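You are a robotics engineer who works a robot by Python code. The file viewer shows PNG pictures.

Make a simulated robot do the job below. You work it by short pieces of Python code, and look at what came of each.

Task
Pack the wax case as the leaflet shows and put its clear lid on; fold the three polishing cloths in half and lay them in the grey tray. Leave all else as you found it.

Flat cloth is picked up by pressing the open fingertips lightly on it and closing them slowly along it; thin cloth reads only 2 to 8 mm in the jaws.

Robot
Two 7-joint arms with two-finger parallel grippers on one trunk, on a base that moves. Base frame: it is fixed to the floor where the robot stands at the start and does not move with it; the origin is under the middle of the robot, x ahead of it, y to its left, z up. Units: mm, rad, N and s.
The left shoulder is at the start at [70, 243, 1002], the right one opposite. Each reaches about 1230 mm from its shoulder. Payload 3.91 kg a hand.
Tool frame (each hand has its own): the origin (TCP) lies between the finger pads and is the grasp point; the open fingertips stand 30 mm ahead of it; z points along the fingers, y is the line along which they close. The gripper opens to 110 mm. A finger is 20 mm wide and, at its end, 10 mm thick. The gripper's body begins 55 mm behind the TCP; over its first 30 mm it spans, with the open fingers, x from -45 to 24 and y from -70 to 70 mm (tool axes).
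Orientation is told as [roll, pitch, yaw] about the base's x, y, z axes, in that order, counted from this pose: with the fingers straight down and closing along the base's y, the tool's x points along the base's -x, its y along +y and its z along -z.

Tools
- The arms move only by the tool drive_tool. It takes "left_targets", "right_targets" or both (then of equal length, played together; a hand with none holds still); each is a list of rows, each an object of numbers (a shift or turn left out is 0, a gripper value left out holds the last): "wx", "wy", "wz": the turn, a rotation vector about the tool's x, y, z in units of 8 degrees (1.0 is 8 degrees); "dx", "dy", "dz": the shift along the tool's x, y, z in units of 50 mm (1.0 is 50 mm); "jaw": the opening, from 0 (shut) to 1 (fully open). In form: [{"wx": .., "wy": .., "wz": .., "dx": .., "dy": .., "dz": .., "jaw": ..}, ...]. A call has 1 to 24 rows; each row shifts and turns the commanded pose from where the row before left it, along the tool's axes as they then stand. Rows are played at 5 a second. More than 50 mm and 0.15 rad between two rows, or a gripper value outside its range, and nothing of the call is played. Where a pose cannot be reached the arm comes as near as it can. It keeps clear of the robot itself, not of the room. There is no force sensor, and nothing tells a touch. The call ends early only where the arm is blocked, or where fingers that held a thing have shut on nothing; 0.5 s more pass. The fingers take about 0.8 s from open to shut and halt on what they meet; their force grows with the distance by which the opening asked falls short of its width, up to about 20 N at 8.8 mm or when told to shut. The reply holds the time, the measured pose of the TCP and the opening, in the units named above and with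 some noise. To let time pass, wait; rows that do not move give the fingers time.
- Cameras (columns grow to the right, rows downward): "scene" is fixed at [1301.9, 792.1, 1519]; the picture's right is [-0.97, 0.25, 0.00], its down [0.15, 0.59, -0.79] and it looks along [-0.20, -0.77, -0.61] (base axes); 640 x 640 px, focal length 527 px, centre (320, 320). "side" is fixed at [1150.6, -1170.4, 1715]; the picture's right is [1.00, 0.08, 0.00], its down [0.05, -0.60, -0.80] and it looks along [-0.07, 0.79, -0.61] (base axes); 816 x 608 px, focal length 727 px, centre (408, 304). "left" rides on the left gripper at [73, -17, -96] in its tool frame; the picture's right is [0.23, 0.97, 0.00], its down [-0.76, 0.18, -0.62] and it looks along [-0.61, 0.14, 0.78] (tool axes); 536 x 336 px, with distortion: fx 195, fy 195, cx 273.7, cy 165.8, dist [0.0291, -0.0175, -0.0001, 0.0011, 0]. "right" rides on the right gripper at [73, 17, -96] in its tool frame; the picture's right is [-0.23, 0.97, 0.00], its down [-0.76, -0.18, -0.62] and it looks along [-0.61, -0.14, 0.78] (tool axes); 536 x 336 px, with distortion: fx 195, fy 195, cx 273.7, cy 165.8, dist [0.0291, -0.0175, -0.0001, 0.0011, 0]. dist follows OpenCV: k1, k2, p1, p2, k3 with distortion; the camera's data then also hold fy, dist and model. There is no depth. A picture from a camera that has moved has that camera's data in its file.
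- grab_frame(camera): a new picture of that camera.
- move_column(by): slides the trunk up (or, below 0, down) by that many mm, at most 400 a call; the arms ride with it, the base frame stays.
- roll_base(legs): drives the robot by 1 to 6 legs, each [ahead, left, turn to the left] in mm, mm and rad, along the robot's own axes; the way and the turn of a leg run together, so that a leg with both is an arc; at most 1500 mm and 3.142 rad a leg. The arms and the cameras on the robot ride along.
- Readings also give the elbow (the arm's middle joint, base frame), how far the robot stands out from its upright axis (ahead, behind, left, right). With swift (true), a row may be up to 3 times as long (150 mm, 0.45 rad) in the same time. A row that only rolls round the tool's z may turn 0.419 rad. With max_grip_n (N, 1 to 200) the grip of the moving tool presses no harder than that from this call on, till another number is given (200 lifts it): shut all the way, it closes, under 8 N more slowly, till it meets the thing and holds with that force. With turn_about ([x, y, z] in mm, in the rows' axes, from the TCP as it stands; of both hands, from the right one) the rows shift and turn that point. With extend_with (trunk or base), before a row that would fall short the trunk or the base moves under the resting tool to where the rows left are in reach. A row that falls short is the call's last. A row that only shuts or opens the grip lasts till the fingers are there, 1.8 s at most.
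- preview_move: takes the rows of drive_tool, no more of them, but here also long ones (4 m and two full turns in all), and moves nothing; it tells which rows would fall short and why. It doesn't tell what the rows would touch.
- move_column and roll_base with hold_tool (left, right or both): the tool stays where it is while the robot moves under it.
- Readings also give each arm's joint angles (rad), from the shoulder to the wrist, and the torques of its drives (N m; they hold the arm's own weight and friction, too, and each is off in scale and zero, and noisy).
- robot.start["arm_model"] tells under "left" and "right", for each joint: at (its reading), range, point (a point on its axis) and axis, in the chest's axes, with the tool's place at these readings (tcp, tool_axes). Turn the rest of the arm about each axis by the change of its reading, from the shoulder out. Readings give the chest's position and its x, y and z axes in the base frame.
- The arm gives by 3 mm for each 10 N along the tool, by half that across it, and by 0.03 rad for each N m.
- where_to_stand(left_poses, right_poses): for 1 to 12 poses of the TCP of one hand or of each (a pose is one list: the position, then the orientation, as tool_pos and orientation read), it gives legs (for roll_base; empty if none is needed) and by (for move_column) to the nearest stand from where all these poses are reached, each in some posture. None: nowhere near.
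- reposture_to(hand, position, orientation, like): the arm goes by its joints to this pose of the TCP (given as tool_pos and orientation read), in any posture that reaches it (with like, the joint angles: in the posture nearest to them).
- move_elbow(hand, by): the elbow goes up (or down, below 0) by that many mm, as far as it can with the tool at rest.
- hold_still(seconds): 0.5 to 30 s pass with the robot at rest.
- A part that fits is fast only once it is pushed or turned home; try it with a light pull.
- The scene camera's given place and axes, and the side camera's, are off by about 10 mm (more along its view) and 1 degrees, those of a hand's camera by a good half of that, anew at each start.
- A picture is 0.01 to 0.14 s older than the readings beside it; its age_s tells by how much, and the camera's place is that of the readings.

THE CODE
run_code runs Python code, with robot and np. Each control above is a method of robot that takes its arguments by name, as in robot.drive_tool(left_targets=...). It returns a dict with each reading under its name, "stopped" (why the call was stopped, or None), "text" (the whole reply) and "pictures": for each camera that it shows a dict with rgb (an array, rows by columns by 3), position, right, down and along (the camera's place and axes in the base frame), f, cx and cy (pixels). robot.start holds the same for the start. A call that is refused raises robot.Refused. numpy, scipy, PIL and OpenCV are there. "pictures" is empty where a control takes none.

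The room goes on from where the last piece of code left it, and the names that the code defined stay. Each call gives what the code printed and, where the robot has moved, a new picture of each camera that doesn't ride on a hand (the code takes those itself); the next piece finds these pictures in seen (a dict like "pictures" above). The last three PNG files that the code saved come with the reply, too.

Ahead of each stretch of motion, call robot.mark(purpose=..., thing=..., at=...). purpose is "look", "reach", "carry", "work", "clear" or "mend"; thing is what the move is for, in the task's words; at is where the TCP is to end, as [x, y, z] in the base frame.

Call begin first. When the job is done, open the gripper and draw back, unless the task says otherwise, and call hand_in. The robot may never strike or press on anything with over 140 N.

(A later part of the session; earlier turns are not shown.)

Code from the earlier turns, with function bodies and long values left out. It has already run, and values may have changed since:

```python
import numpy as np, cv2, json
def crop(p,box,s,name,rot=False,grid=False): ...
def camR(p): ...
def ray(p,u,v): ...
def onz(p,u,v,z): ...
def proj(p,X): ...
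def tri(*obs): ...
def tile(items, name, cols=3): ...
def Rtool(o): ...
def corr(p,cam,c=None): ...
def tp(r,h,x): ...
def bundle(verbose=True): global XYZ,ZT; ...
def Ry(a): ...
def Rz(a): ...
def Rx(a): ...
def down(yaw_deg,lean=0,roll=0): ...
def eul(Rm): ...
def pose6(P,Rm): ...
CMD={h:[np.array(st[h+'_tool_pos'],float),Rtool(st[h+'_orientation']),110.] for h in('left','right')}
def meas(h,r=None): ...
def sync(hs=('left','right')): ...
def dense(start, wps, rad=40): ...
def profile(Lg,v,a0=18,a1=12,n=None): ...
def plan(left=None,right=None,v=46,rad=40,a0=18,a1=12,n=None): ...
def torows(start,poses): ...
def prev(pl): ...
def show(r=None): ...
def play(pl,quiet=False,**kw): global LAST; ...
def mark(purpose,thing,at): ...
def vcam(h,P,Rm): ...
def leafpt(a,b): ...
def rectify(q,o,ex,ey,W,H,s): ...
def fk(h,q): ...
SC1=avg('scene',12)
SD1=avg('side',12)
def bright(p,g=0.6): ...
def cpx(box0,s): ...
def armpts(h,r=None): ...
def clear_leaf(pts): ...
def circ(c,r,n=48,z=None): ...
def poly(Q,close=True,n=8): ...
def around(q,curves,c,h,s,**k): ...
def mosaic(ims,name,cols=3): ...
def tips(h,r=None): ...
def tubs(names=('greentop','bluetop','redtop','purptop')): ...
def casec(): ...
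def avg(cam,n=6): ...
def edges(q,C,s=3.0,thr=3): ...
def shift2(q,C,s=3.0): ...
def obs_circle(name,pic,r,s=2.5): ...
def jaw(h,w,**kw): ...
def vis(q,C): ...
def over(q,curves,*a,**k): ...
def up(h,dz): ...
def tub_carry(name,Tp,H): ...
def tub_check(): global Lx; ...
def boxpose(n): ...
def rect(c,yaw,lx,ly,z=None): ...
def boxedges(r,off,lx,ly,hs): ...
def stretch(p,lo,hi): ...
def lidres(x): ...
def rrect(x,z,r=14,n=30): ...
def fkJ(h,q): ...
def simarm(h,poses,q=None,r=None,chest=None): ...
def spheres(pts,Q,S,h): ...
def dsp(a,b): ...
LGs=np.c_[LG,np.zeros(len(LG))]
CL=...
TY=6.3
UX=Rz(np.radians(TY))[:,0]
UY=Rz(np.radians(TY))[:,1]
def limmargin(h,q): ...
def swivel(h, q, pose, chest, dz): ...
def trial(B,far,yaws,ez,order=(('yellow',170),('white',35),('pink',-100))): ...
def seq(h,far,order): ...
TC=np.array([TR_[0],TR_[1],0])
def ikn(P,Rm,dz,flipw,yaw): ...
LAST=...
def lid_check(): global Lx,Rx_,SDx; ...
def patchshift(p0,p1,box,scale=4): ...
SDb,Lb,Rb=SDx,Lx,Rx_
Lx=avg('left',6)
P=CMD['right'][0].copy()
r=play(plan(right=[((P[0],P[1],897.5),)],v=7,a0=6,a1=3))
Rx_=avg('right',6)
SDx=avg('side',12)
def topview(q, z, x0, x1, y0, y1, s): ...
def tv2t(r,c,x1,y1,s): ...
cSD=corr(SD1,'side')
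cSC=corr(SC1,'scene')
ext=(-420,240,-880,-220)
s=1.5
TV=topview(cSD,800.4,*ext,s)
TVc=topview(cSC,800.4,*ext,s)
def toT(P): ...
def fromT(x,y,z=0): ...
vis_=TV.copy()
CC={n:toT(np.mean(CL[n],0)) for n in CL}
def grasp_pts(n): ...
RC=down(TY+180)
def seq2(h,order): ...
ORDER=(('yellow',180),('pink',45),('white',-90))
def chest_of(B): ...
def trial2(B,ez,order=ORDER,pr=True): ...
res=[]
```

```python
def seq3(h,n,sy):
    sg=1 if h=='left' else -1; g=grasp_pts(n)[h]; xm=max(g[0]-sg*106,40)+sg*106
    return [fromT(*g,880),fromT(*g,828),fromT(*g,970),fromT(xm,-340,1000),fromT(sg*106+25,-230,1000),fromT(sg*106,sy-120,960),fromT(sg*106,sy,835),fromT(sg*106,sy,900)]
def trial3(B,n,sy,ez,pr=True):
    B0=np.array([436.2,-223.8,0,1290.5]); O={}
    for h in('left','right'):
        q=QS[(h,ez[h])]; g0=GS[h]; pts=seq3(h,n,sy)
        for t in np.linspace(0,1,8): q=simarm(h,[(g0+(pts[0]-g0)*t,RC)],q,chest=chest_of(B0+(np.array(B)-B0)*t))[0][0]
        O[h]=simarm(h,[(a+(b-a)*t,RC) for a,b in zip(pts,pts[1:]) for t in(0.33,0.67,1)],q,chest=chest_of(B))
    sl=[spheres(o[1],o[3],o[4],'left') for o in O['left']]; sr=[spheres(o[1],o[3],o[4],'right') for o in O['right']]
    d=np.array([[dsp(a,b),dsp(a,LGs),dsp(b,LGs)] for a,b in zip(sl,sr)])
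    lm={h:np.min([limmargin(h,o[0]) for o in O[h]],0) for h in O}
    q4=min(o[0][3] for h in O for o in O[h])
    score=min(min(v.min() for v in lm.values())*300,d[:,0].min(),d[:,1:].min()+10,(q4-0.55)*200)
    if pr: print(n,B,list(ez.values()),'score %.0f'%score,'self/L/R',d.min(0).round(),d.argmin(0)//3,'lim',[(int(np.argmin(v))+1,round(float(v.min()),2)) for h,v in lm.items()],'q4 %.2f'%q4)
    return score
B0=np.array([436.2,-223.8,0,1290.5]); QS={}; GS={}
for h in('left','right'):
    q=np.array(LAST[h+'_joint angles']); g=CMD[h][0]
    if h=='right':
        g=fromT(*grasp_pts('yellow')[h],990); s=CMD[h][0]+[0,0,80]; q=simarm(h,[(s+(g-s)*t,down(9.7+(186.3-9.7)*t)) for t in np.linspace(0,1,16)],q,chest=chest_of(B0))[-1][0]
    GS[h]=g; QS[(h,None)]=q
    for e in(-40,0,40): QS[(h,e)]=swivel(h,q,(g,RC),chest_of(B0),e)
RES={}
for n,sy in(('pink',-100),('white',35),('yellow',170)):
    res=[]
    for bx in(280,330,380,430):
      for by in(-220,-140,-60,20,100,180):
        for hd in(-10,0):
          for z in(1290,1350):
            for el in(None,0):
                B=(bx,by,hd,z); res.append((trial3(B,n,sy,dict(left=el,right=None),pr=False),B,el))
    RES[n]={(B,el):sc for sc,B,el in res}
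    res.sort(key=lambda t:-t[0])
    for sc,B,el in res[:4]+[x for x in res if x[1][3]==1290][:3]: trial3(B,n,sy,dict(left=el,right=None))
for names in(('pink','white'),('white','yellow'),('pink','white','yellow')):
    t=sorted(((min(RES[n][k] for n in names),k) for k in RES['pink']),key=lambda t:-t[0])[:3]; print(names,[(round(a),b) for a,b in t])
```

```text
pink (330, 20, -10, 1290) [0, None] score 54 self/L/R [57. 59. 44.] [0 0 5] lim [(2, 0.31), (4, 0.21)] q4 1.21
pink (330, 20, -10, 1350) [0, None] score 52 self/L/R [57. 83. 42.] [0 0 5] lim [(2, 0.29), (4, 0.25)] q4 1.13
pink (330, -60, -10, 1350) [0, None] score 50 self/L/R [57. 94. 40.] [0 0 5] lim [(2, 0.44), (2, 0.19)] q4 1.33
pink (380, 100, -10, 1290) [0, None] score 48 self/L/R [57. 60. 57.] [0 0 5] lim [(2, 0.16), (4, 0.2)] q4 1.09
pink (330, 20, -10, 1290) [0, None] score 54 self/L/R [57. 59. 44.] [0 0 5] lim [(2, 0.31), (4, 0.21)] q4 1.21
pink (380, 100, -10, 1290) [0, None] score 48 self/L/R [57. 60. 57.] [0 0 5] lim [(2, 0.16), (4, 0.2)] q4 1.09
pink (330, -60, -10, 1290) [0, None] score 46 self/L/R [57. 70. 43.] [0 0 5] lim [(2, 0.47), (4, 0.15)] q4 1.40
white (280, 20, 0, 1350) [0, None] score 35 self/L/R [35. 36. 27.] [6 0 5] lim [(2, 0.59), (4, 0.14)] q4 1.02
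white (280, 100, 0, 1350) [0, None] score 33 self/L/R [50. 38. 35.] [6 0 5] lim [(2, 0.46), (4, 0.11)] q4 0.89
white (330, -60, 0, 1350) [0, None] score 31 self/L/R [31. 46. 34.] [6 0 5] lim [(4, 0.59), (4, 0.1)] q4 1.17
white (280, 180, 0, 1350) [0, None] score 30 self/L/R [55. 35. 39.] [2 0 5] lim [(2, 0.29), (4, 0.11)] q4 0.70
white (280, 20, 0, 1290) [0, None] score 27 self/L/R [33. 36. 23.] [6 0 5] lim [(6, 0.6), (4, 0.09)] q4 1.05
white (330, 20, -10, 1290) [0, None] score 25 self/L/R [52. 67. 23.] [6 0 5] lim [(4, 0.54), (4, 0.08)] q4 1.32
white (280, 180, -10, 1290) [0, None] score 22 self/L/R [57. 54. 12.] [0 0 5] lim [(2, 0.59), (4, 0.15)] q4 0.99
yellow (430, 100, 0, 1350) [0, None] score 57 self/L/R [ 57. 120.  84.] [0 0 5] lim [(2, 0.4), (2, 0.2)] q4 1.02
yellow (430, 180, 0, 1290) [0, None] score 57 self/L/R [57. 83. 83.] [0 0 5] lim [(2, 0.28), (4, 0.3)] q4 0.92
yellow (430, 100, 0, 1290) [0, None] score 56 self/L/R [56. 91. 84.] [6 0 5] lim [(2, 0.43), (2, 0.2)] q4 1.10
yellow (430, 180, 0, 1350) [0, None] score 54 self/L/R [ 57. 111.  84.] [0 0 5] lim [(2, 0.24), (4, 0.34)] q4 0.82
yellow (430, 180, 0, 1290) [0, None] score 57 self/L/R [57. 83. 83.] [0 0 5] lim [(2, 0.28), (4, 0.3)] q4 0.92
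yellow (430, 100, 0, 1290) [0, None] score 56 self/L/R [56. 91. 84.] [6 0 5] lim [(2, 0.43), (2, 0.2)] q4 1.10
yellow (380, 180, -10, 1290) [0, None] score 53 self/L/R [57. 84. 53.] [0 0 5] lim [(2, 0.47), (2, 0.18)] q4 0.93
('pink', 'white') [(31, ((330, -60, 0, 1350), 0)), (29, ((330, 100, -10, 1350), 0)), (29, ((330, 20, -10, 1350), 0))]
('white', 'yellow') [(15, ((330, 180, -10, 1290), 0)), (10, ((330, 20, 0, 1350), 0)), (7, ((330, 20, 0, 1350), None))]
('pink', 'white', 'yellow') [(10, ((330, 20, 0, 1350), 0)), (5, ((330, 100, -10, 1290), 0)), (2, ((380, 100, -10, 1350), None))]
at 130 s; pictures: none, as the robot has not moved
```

```python
P=CMD['right'][0].copy(); Rm=CMD['right'][1]
mark('clear','clear lid',[P[0]-40,P[1],985])
play({'right':[[np.array([P[0],P[1],905.]),Rm,0],[np.array([P[0],P[1],910.5]),Rm,0],[np.array([P[0],P[1],910.5]),Rm,56]]},quiet=True)
r=play(plan(right=[(up('right',50),),((P[0]-90,P[1]-20,1000),down(35))],rad=22))
gp=grasp_pts('pink')
mark('reach','pink cloth',fromT(*gp['left'],828))
r=robot.move_elbow(hand='left',by=95); LAST=r; show()
B2=np.array([320,30,-8,1290.5]); Bn=np.array([*LAST['robot x, y, heading'][:2],0,1290.5])
O={}
for h in('left','right'):
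    q=np.array(LAST[h+'_joint angles']); O[h]=[]
    for t in np.linspace(0,1,10):
        o=simarm(h,[CMD[h]],q,chest=chest_of(Bn+(B2-Bn)*t))[0]; q=o[0]; O[h].append(o)
    print(h,np.round(q,2),o[1][3],min(dsp(spheres(o[1],o[3],o[4],h),LGs) for o in O[h]))
print(min(dsp(spheres(a[1],a[3],a[4],'left'),spheres(b[1],b[3],b[4],'right')) for a,b in zip(O['left'],O['right'])))
```

```text
left [1279.5  -64.8 1000.3] ori [   0.     0.1 -174.3] w 60.3 err [-0.5  0.2  0.3] [ 0.  -0.1 -0.3] elb [944.0, 319.0, 1190.0] q [1.33, 0.65, -1.4, 1.62, -1.77, 1.6, 1.04]
right [1236.3 -354.  1000.3] ori [ 0.3  0.  34.8] w 56.3 err [ 0.1 -0.7  0.3] [ 0.2  0.2 -0.2] elb [952.0, -770.0, 1265.0] q [1.52, 0.66, -1.67, 1.72, 1.5, -1.44, 0.46]
t 132.4 base [436.2, -223.8, -0.001] chest [448.8, -223.4, 1291.3] stopped None
left [1279.7  -65.7 1001. ] ori [   0.     0.1 -174.3] w 60.3 err [-0.3 -0.7  1. ] [ 0.  -0.1 -0.3] elb [955.0, 320.0, 1275.0] q [1.54, 0.66, -1.7, 1.62, -1.61, 1.42, 1.07]
right [1236.3 -354.1 1000.2] ori [ 0.3  0.  34.7] w 56.3 err [ 0.1 -0.8  0.2] [ 0.2  0.2 -0.3] elb [952.0, -770.0, 1265.0] q [1.52, 0.66, -1.67, 1.72, 1.5, -1.44, 0.46]
t 133.6 base [436.1, -223.8, -0.001] chest [448.8, -223.7, 1291.5] stopped None
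left [ 1.5  0.3 -1.7  1.1 -1.6  1.4  1.1] [ 970.4  316.8 1252.1] 134.702460968772
right [ 1.5  0.6 -1.7  1.2  1.6 -1.4 -0.1] [ 789.5 -553.2 1252.8] 475.90542214852644
131.48024352403985
at 134 s; pictures: scene, side
```

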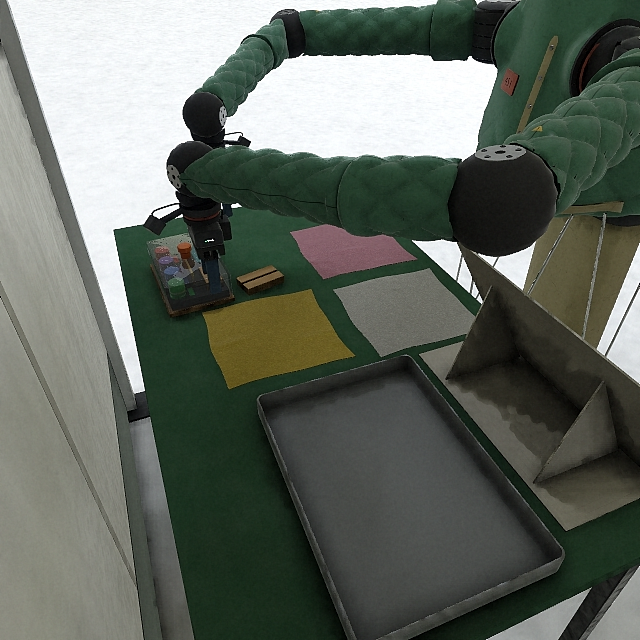

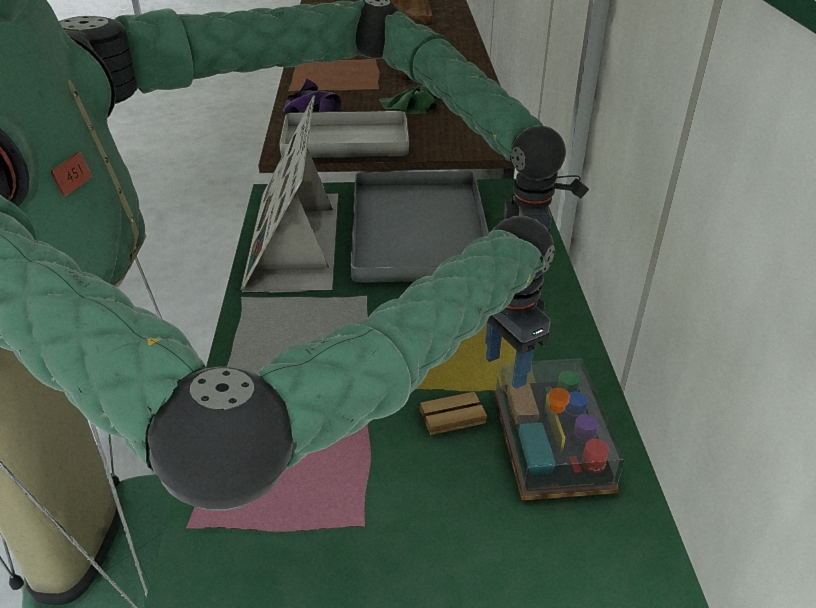

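```python
def roll_to(x,y,hd,hold=None):
    global LAST
    bx,by,bh=LAST['robot x, y, heading']; th=np.radians(hd)-bh
    d=Rz(-bh-th/2)@[x-bx,y-by,0]
    kw=dict(hold_tool=hold) if hold else {}
    r=robot.roll_base(legs=[[float(d[0]),float(d[1]),float(th)]],**kw); LAST=r; show(); sync(); return r
r=roll_to(320,30,-8,'both')
def check(pl):
    O={h:simarm(h,pl[h] if h in pl else [CMD[h]]*len(next(iter(pl.values())))) for h in('left','right')}
    sl=[spheres(o[1],o[3],o[4],'left') for o in O['left']]; sr=[spheres(o[1],o[3],o[4],'right') for o in O['right']]
    d=np.array([[dsp(a,b),dsp(a,LGs),dsp(b,LGs)] for a,b in zip(sl,sr)])
    lm={h:np.min([limmargin(h,o[0]) for o in O[h]],0) for h in O}
    print('self/L/R',d.min(0).round(),d.argmin(0),'of',len(d),'lim',[(int(np.argmin(v))+1,round(float(v.min()),2)) for h,v in lm.items()],'end elbows',[O[h][-1][1][3].round() for h in O])
    return d.min(0)
gl,gr=fromT(*gp['left'],870),fromT(*gp['right'],870)
wl=[(gl+[70,90,110],RC,50),(gl+[0,0,25],),(gl,)]; wr=[(gr+[0,0,100],down(176),50),(gr+[0,0,25],RC),(gr,)]
pl=plan(left=wl,right=wr,rad=60); check(pl); r=prev(pl)
```

```text
left [1279.7  -56.3 1000.1] ori [  -0.1    0.2 -173.9] w 60.3 err [-0.3  8.7  0.1] [ 0.1 -0.2  0.1] elb [956.0, 336.0, 1264.0] q [1.52, 0.33, -1.67, 1.17, -1.58, 1.44, 1.08]
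right [1238.3 -345.8  999.9] ori [ 0.2 -0.2 35.1] w 56.3 err [ 2.1  7.5 -0.1] [ 0.2 -0.   0.1] elb [775.0, -557.0, 1262.0] q [1.51, 0.62, -1.64, 1.27, 1.55, -1.44, -0.09]
t 140.0 base [317.7, 36.1, -0.13] chest [333.6, 29.7, 1291.5] stopped None
self/L/R [ 39.  61. 374.] [11 22 15] of 23 lim [(2, 0.26), (4, 0.23)] end elbows [array([ 932.,   83., 1170.]), array([ 472., -748., 1240.])]
23 rows: every row is in reach
at 140 s; pictures: scene, side
```

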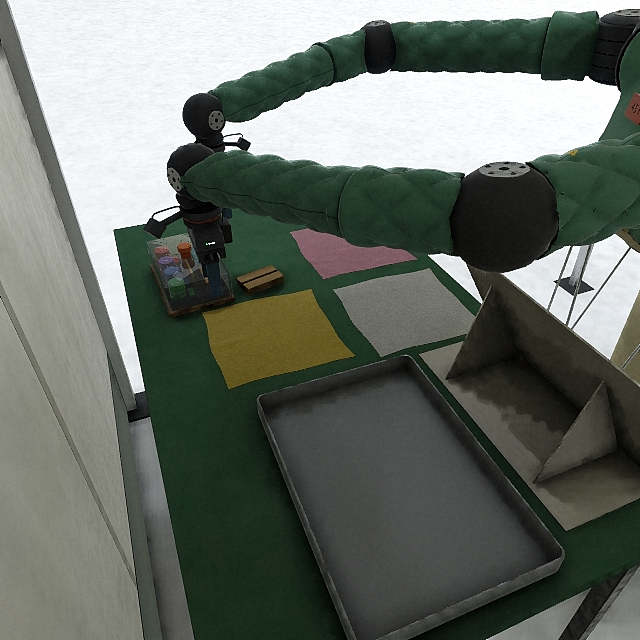

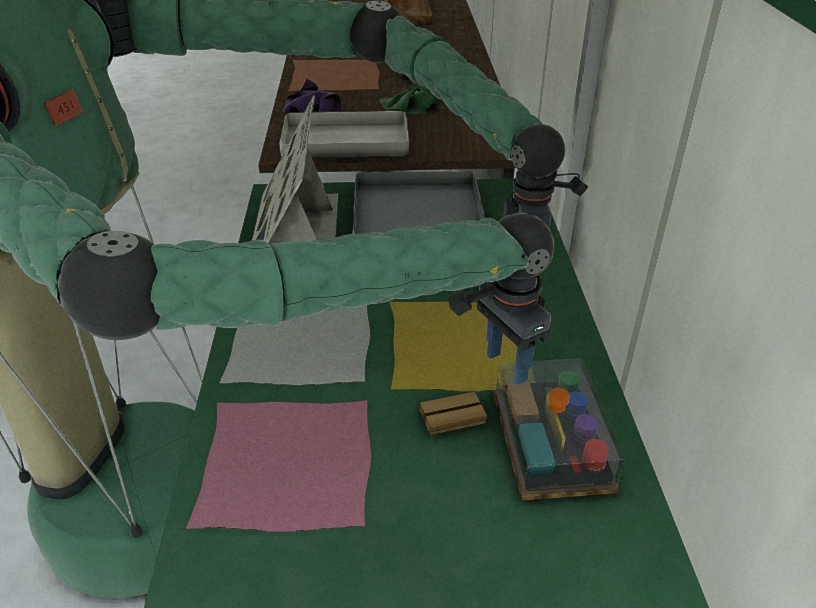

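```python
wl=[(gl+[100,110,115],RC,50),(gl+[0,0,25],),(gl,)]
pl=plan(left=wl,right=wr,rad=60); d=check(pl)
mark('reach','pink cloth',fromT(*gp['left'],828))
r=play(pl); rP=LAST
print(r['left_joint torques'],r['right_joint torques'])
def cloth_views(name='a.png',cs=(),n=3,s=2.2):
    global Lx,Rx_
    Lx=avg('left',n); Rx_=avg('right',n)
    mosaic([over(corr(Lx,'left'),list(cs),(0,0,536,230),s,grid=40),over(corr(Rx_,'right'),list(cs),(0,0,536,230),s,grid=40)],name,1)
cloth_views(cs=[poly(CL['pink'],n=30),poly([fromT(*gp['left'],800.4),fromT(*gp['right'],800.4)],False,30)]+tips('left')+tips('right'))
```

```text
self/L/R [ 42.  61. 374.] [10 22 15] of 23 lim [(2, 0.26), (4, 0.23)] end elbows [array([ 932.,   83., 1171.]), array([ 472., -748., 1240.])]
left [1002.5 -396.4  870.8] ori [   0.1    0.  -173.9] w 51.3 err [-1.   1.5  0.8] [-0.1 -0.  -0.2] elb [921.0, 94.0, 1180.0] q [1.37, -0.12, -1.75, 1.21, -1.71, 1.35, 1.6]
right [ 791.7 -415.9  870.8] ori [   0.1    0.2 -173.6] w 50.4 err [-0.7  1.8  0.8] [-0.1 -0.2  0.1] elb [457.0, -746.0, 1244.0] q [1.35, 1.3, -1.85, 2.24, 1.19, -1.24, -2.37]
t 145.6 base [317.7, 36.0, -0.13] chest [328.1, 25.2, 1291.5] stopped None
[41.65, 4.61, 16.6, 4.62, -0.48, 0.66, 0.06] [28.28, 7.92, 13.95, 5.79, 0.28, -0.06, 0.11]
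at 146 s; pictures: scene, side, a.png
```

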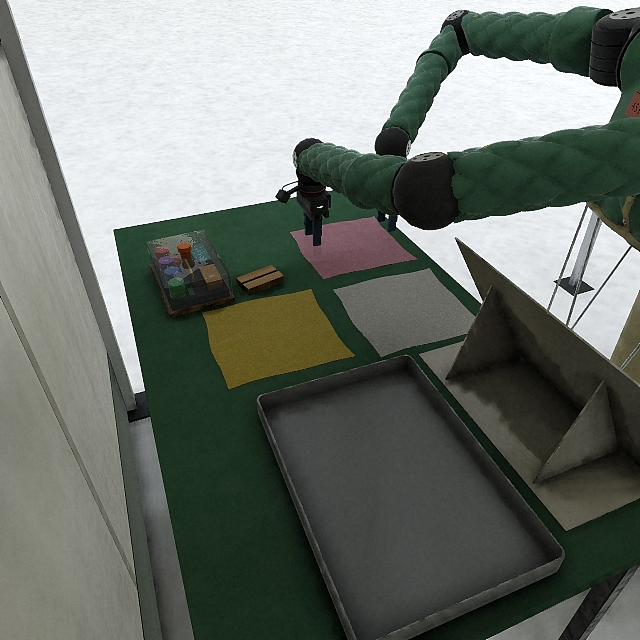

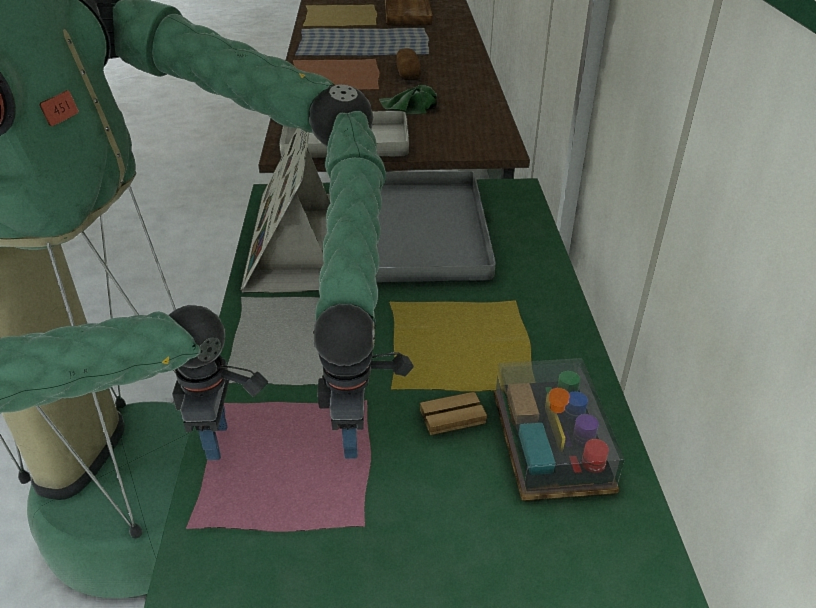

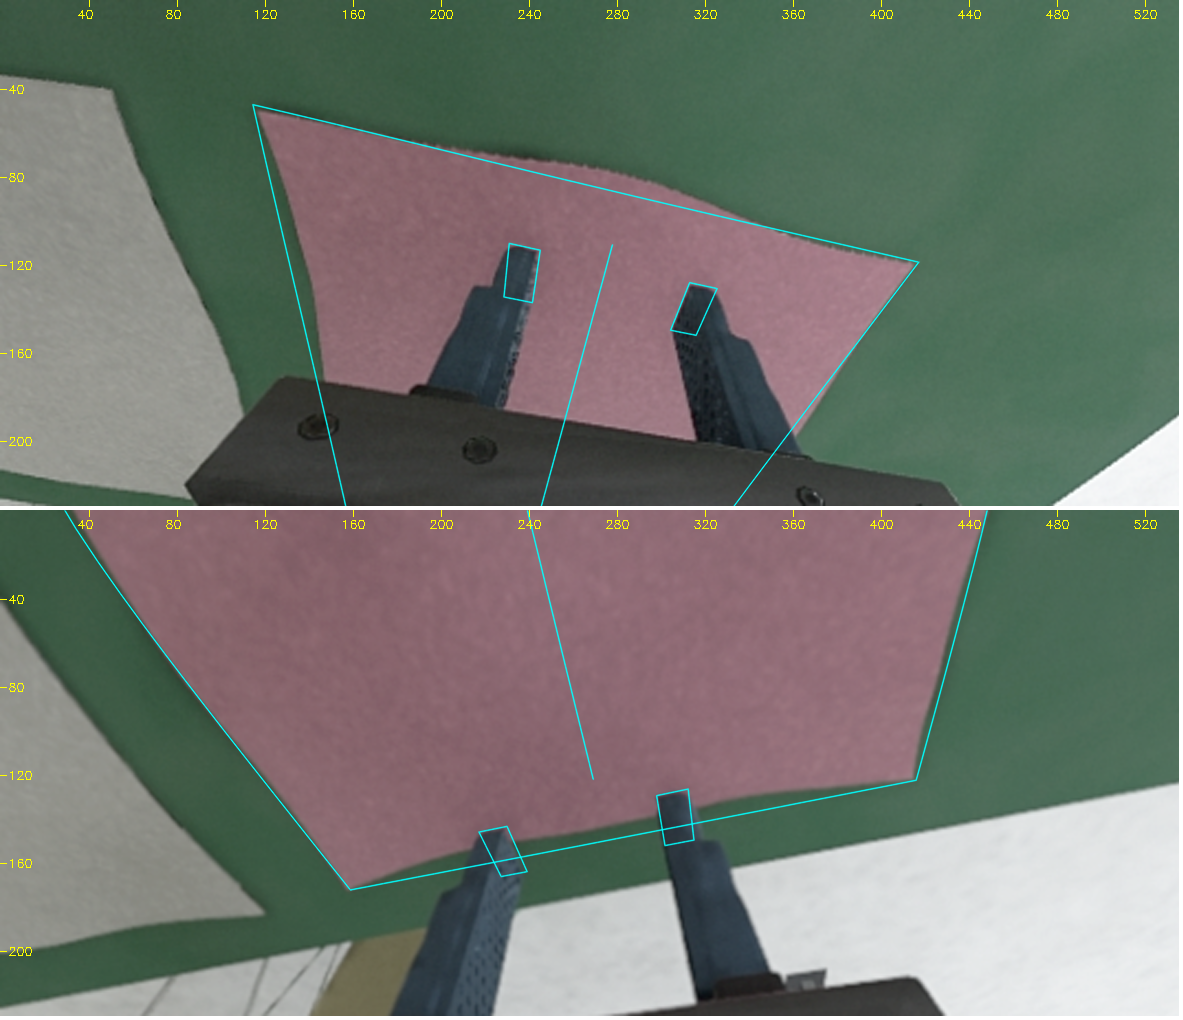

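```python
def errs(): return {h:meas(h)[0]-CMD[h][0] for h in('left','right')}
e0=errs()
tg={h:fromT(*gp[h],827.5)-[e0[h][0],e0[h][1],0] for h in gp}
r=play(plan(left=[(tg['left'],)],right=[(tg['right'],)],v=16,a0=12,a1=4))
print(r['left_joint torques'],r['right_joint torques'])
cloth_views()
```

```text
left [1003.4 -398.3  831.5] ori [   0.     0.1 -173.9] w 48.8 err [-1.1  1.1  4. ] [ 0.  -0.1 -0.2] elb [912.0, 84.0, 1158.0] q [1.33, -0.15, -1.78, 1.15, -1.74, 1.31, 1.58]
right [ 793.2 -416.9  831.7] ori [   0.     0.1 -173.6] w 50.4 err [0.1 2.6 4.2] [ 0.  -0.1  0.1] elb [471.0, -742.0, 1234.0] q [1.32, 1.27, -1.89, 2.19, 1.15, -1.18, -2.36]
t 147.2 base [317.7, 36.0, -0.13] chest [326.5, 26.6, 1292.5] stopped None
[35.85, 5.02, 12.2, 3.26, -0.54, 0.61, 0.07] [25.9, 8.39, 9.91, 5.26, 0.13, -0.03, -0.08]
at 147 s; pictures: scene, side, a.png
```

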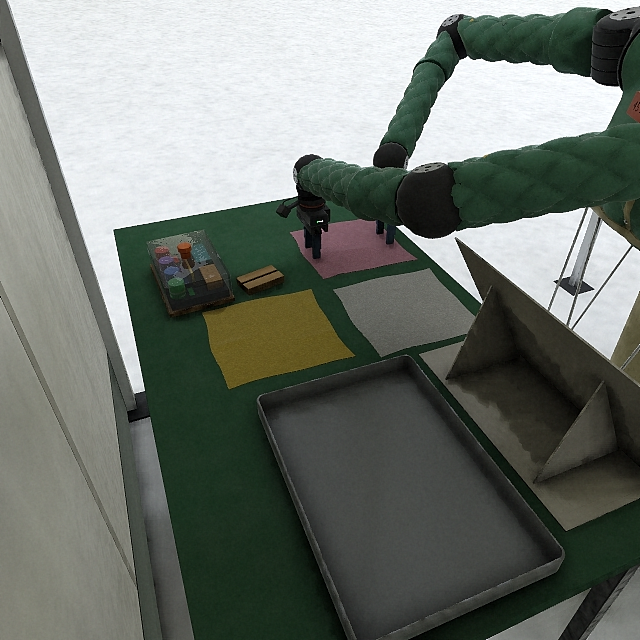

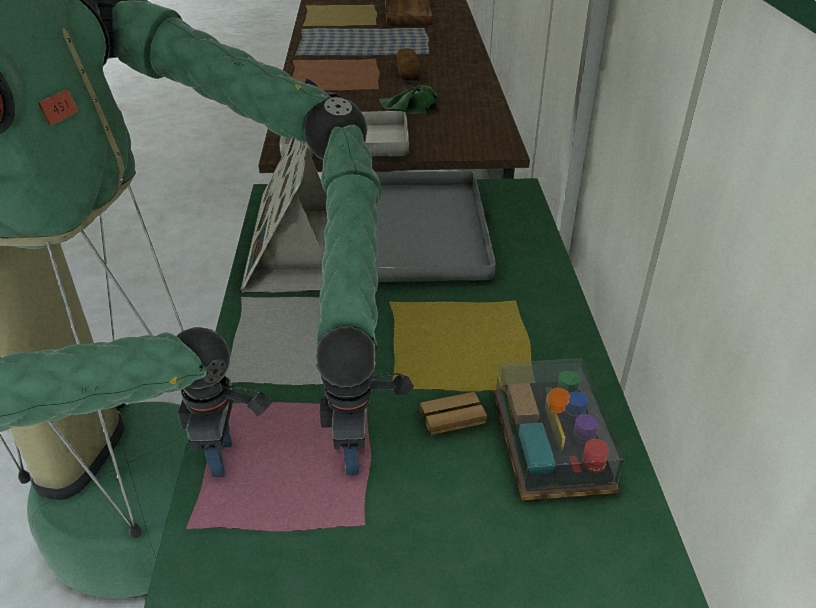

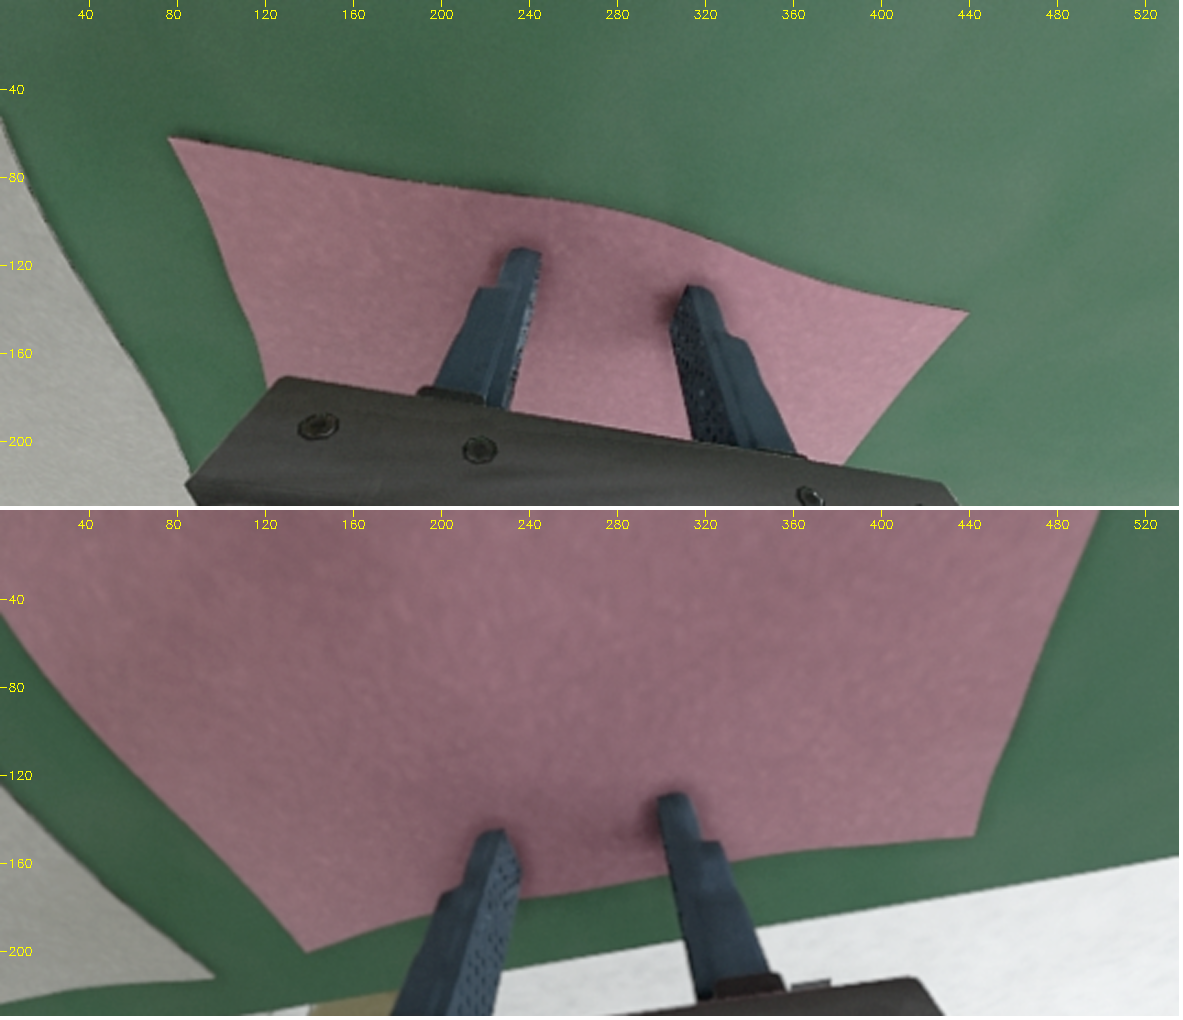

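```python
def pinch(dz=0.8,ws=(44,38,32,26,20,14,7,0,0)):
    pl={h:[[CMD[h][0]+[0,0,dz*min(1,(i+1)/2)],CMD[h][1],w] for i,w in enumerate(ws)] for h in('left','right')}
    return play(pl,max_grip_n=200)
mark('work','pink cloth',CMD['left'][0])
r=pinch()
cloth_views()
crop(bright(avg('side',3),0.8),(170,380,400,545),5,'b.png')
```

```text
left [1003.7 -399.   831.7] ori [   0.4    0.1 -173.8] w 8.1 err [-0.8  0.4  3.4] [-0.4 -0.2 -0.1] elb [912.0, 85.0, 1158.0] q [1.33, -0.14, -1.78, 1.15, -1.74, 1.31, 1.58]
right [ 793.7 -417.5  831.6] ori [   0.2   -0.3 -173.7] w 3.1 err [0.6 2.  3.3] [-0.2  0.3 -0. ] elb [473.0, -741.0, 1233.0] q [1.32, 1.27, -1.88, 2.19, 1.16, -1.18, -2.36]
t 155.6 base [317.7, 36.0, -0.13] chest [326.9, 25.8, 1292.3] stopped None
at 156 s; pictures: scene, side, a.png, b.png
```

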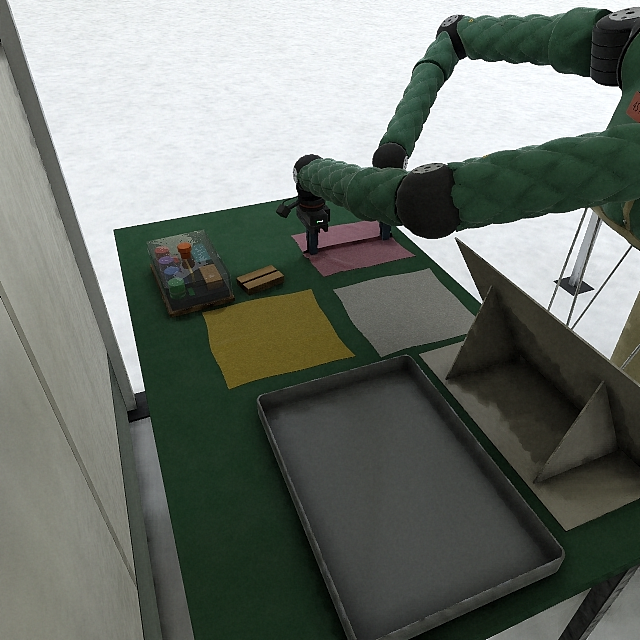

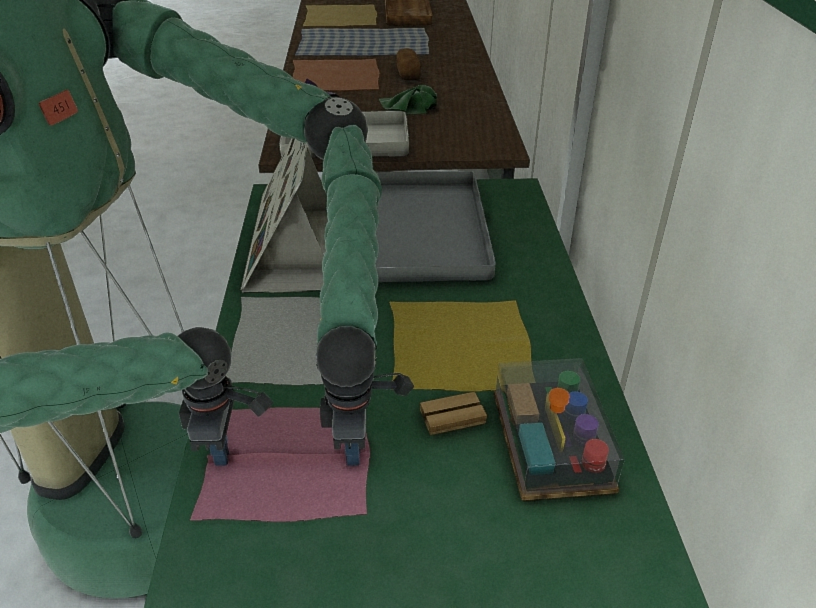

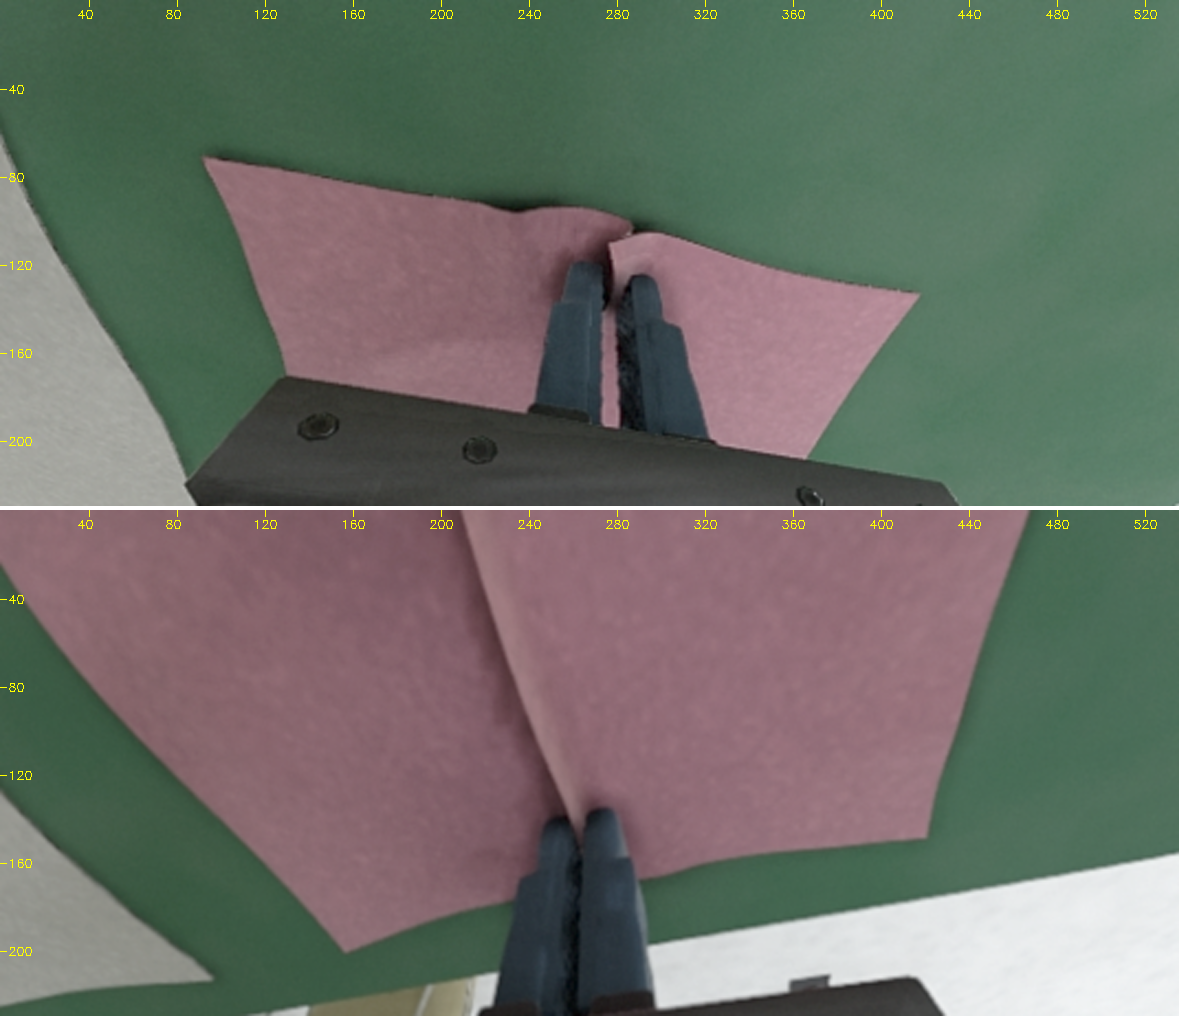

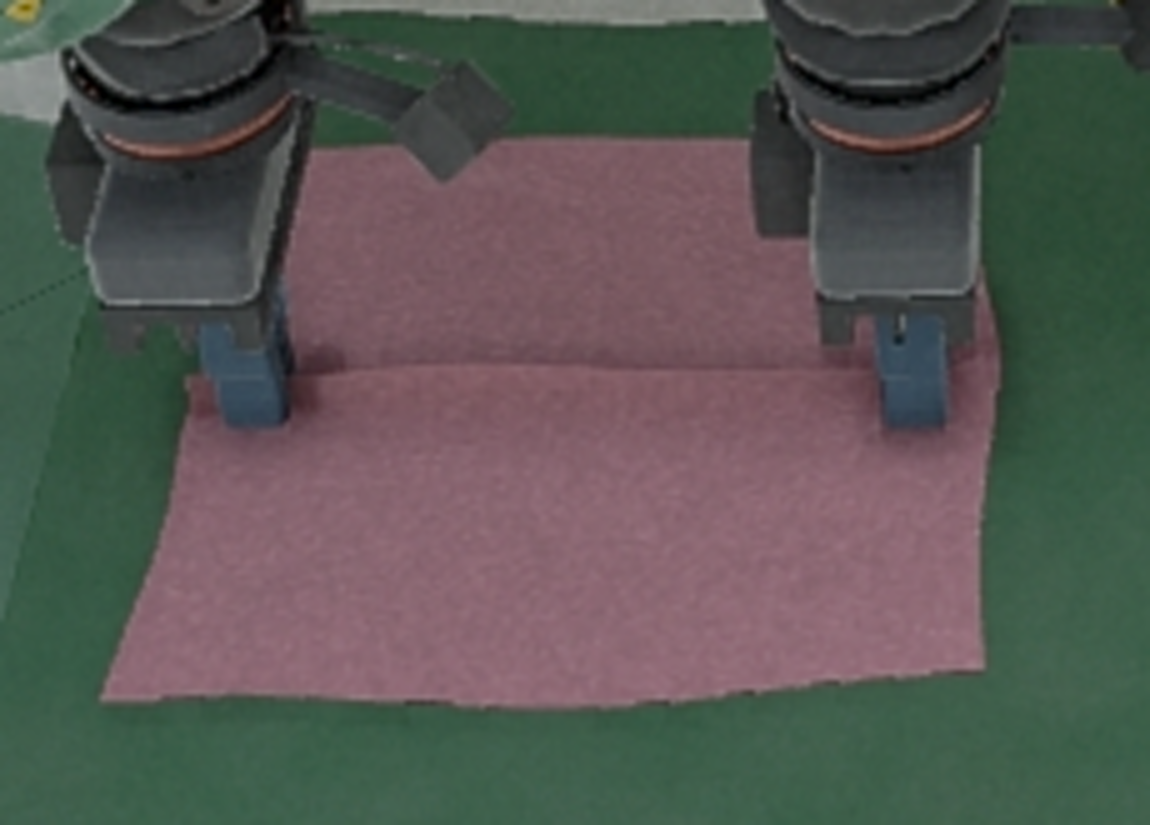

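```python
def both(wps,**k):
    # wps: (dx,dy,dz) in table axes from the present command, the same for both hands
    return plan(**{h:[(CMD[h][0]+UX*w[0]+UY*w[1]+[0,0,w[2]],) for w in wps] for h in('left','right')},**k)
pl=both([(0,0,100),(15,0,150)],v=22,a0=8,a1=8); check(pl)
mark('work','pink cloth',pl['left'][-1][0])
r=play(pl)
cloth_views()
SDx=avg('side',3); SCx=avg('scene',3)
mosaic([over(SDx,[],(160,330,410,530),4,grid=20),over(SCx,[],(270,150,440,290),5,grid=20)],'b.png',2)
```

```text
self/L/R [ 57.  44. 377.] [0 0 0] of 9 lim [(2, 0.25), (4, 0.24)] end elbows [array([ 939.,   91., 1228.]), array([ 458., -754., 1265.])]
left [1018.5 -396.4  978.9] ori [   0.3    0.  -173.8] w 2.4 err [-0.9  1.3  0.6] [-0.3 -0.  -0.1] elb [934.0, 103.0, 1238.0] q [1.48, -0.1, -1.67, 1.25, -1.64, 1.44, 1.6]
right [ 808.  -415.7  979.3] ori [   0.2   -0.3 -173.8] w 2.9 err [-0.   2.1  1. ] [-0.2  0.3 -0.1] elb [447.0, -750.0, 1274.0] q [1.5, 1.33, -1.76, 2.29, 1.38, -1.4, -2.4]
t 157.9 base [317.7, 36.0, -0.13] chest [328.3, 25.3, 1291.8] stopped None
at 159 s; pictures: scene, side, a.png
```

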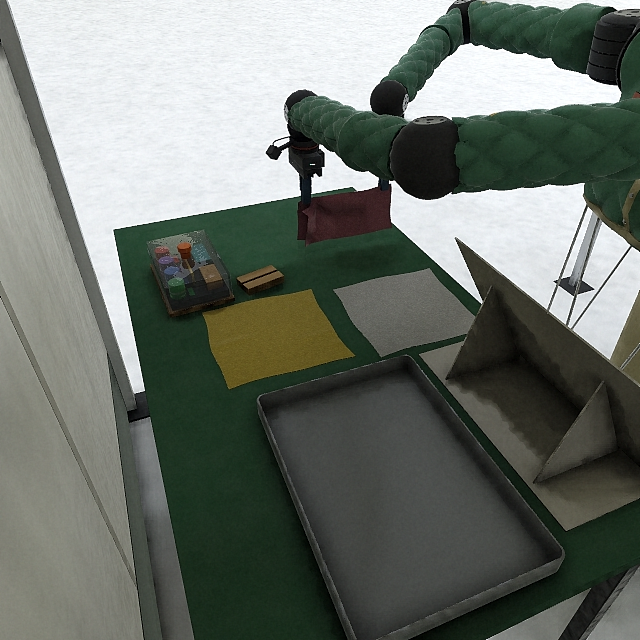

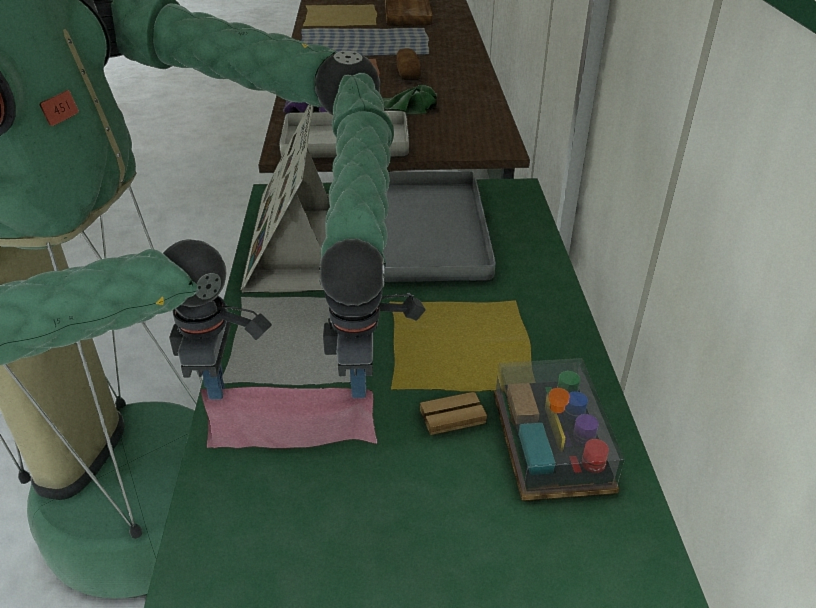

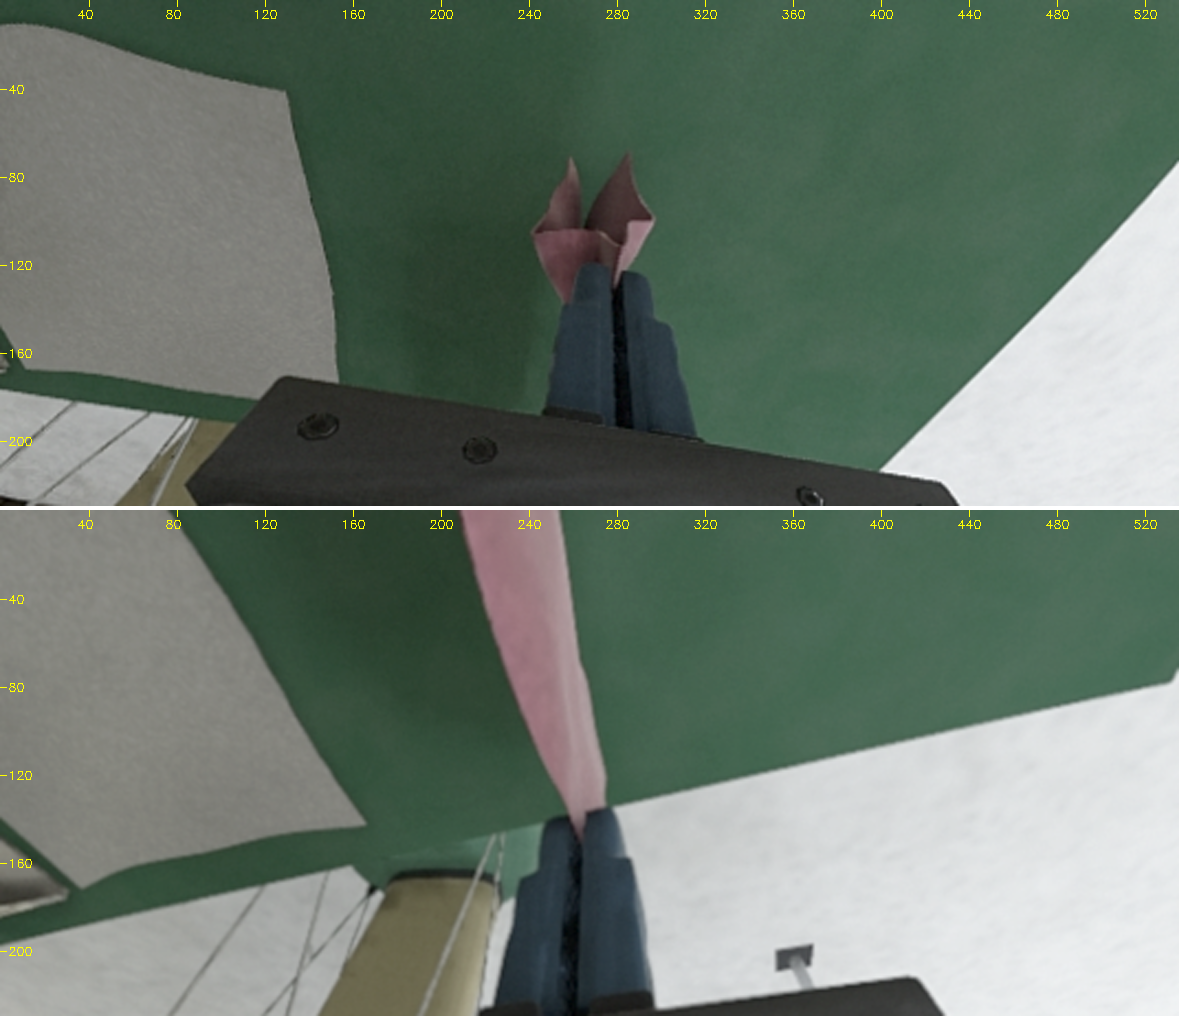

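```python
SDx=avg('side',4); SCx=avg('scene',6); Lx=avg('left',4)
mosaic([over(SDx,[],(190,370,390,460),6,grid=10),over(SCx,[],(285,175,405,260),9,grid=10,g=0.5),over(Lx,[],(220,55,320,140),8,grid=10)],'hang.png',2)
for h in('left','right'): print(h,toT(meas(h)[0]))
```

```text
left [-121.8 -706.8]
right [-333.1 -702.9]
at 159 s; pictures: none, as the robot has not moved
```

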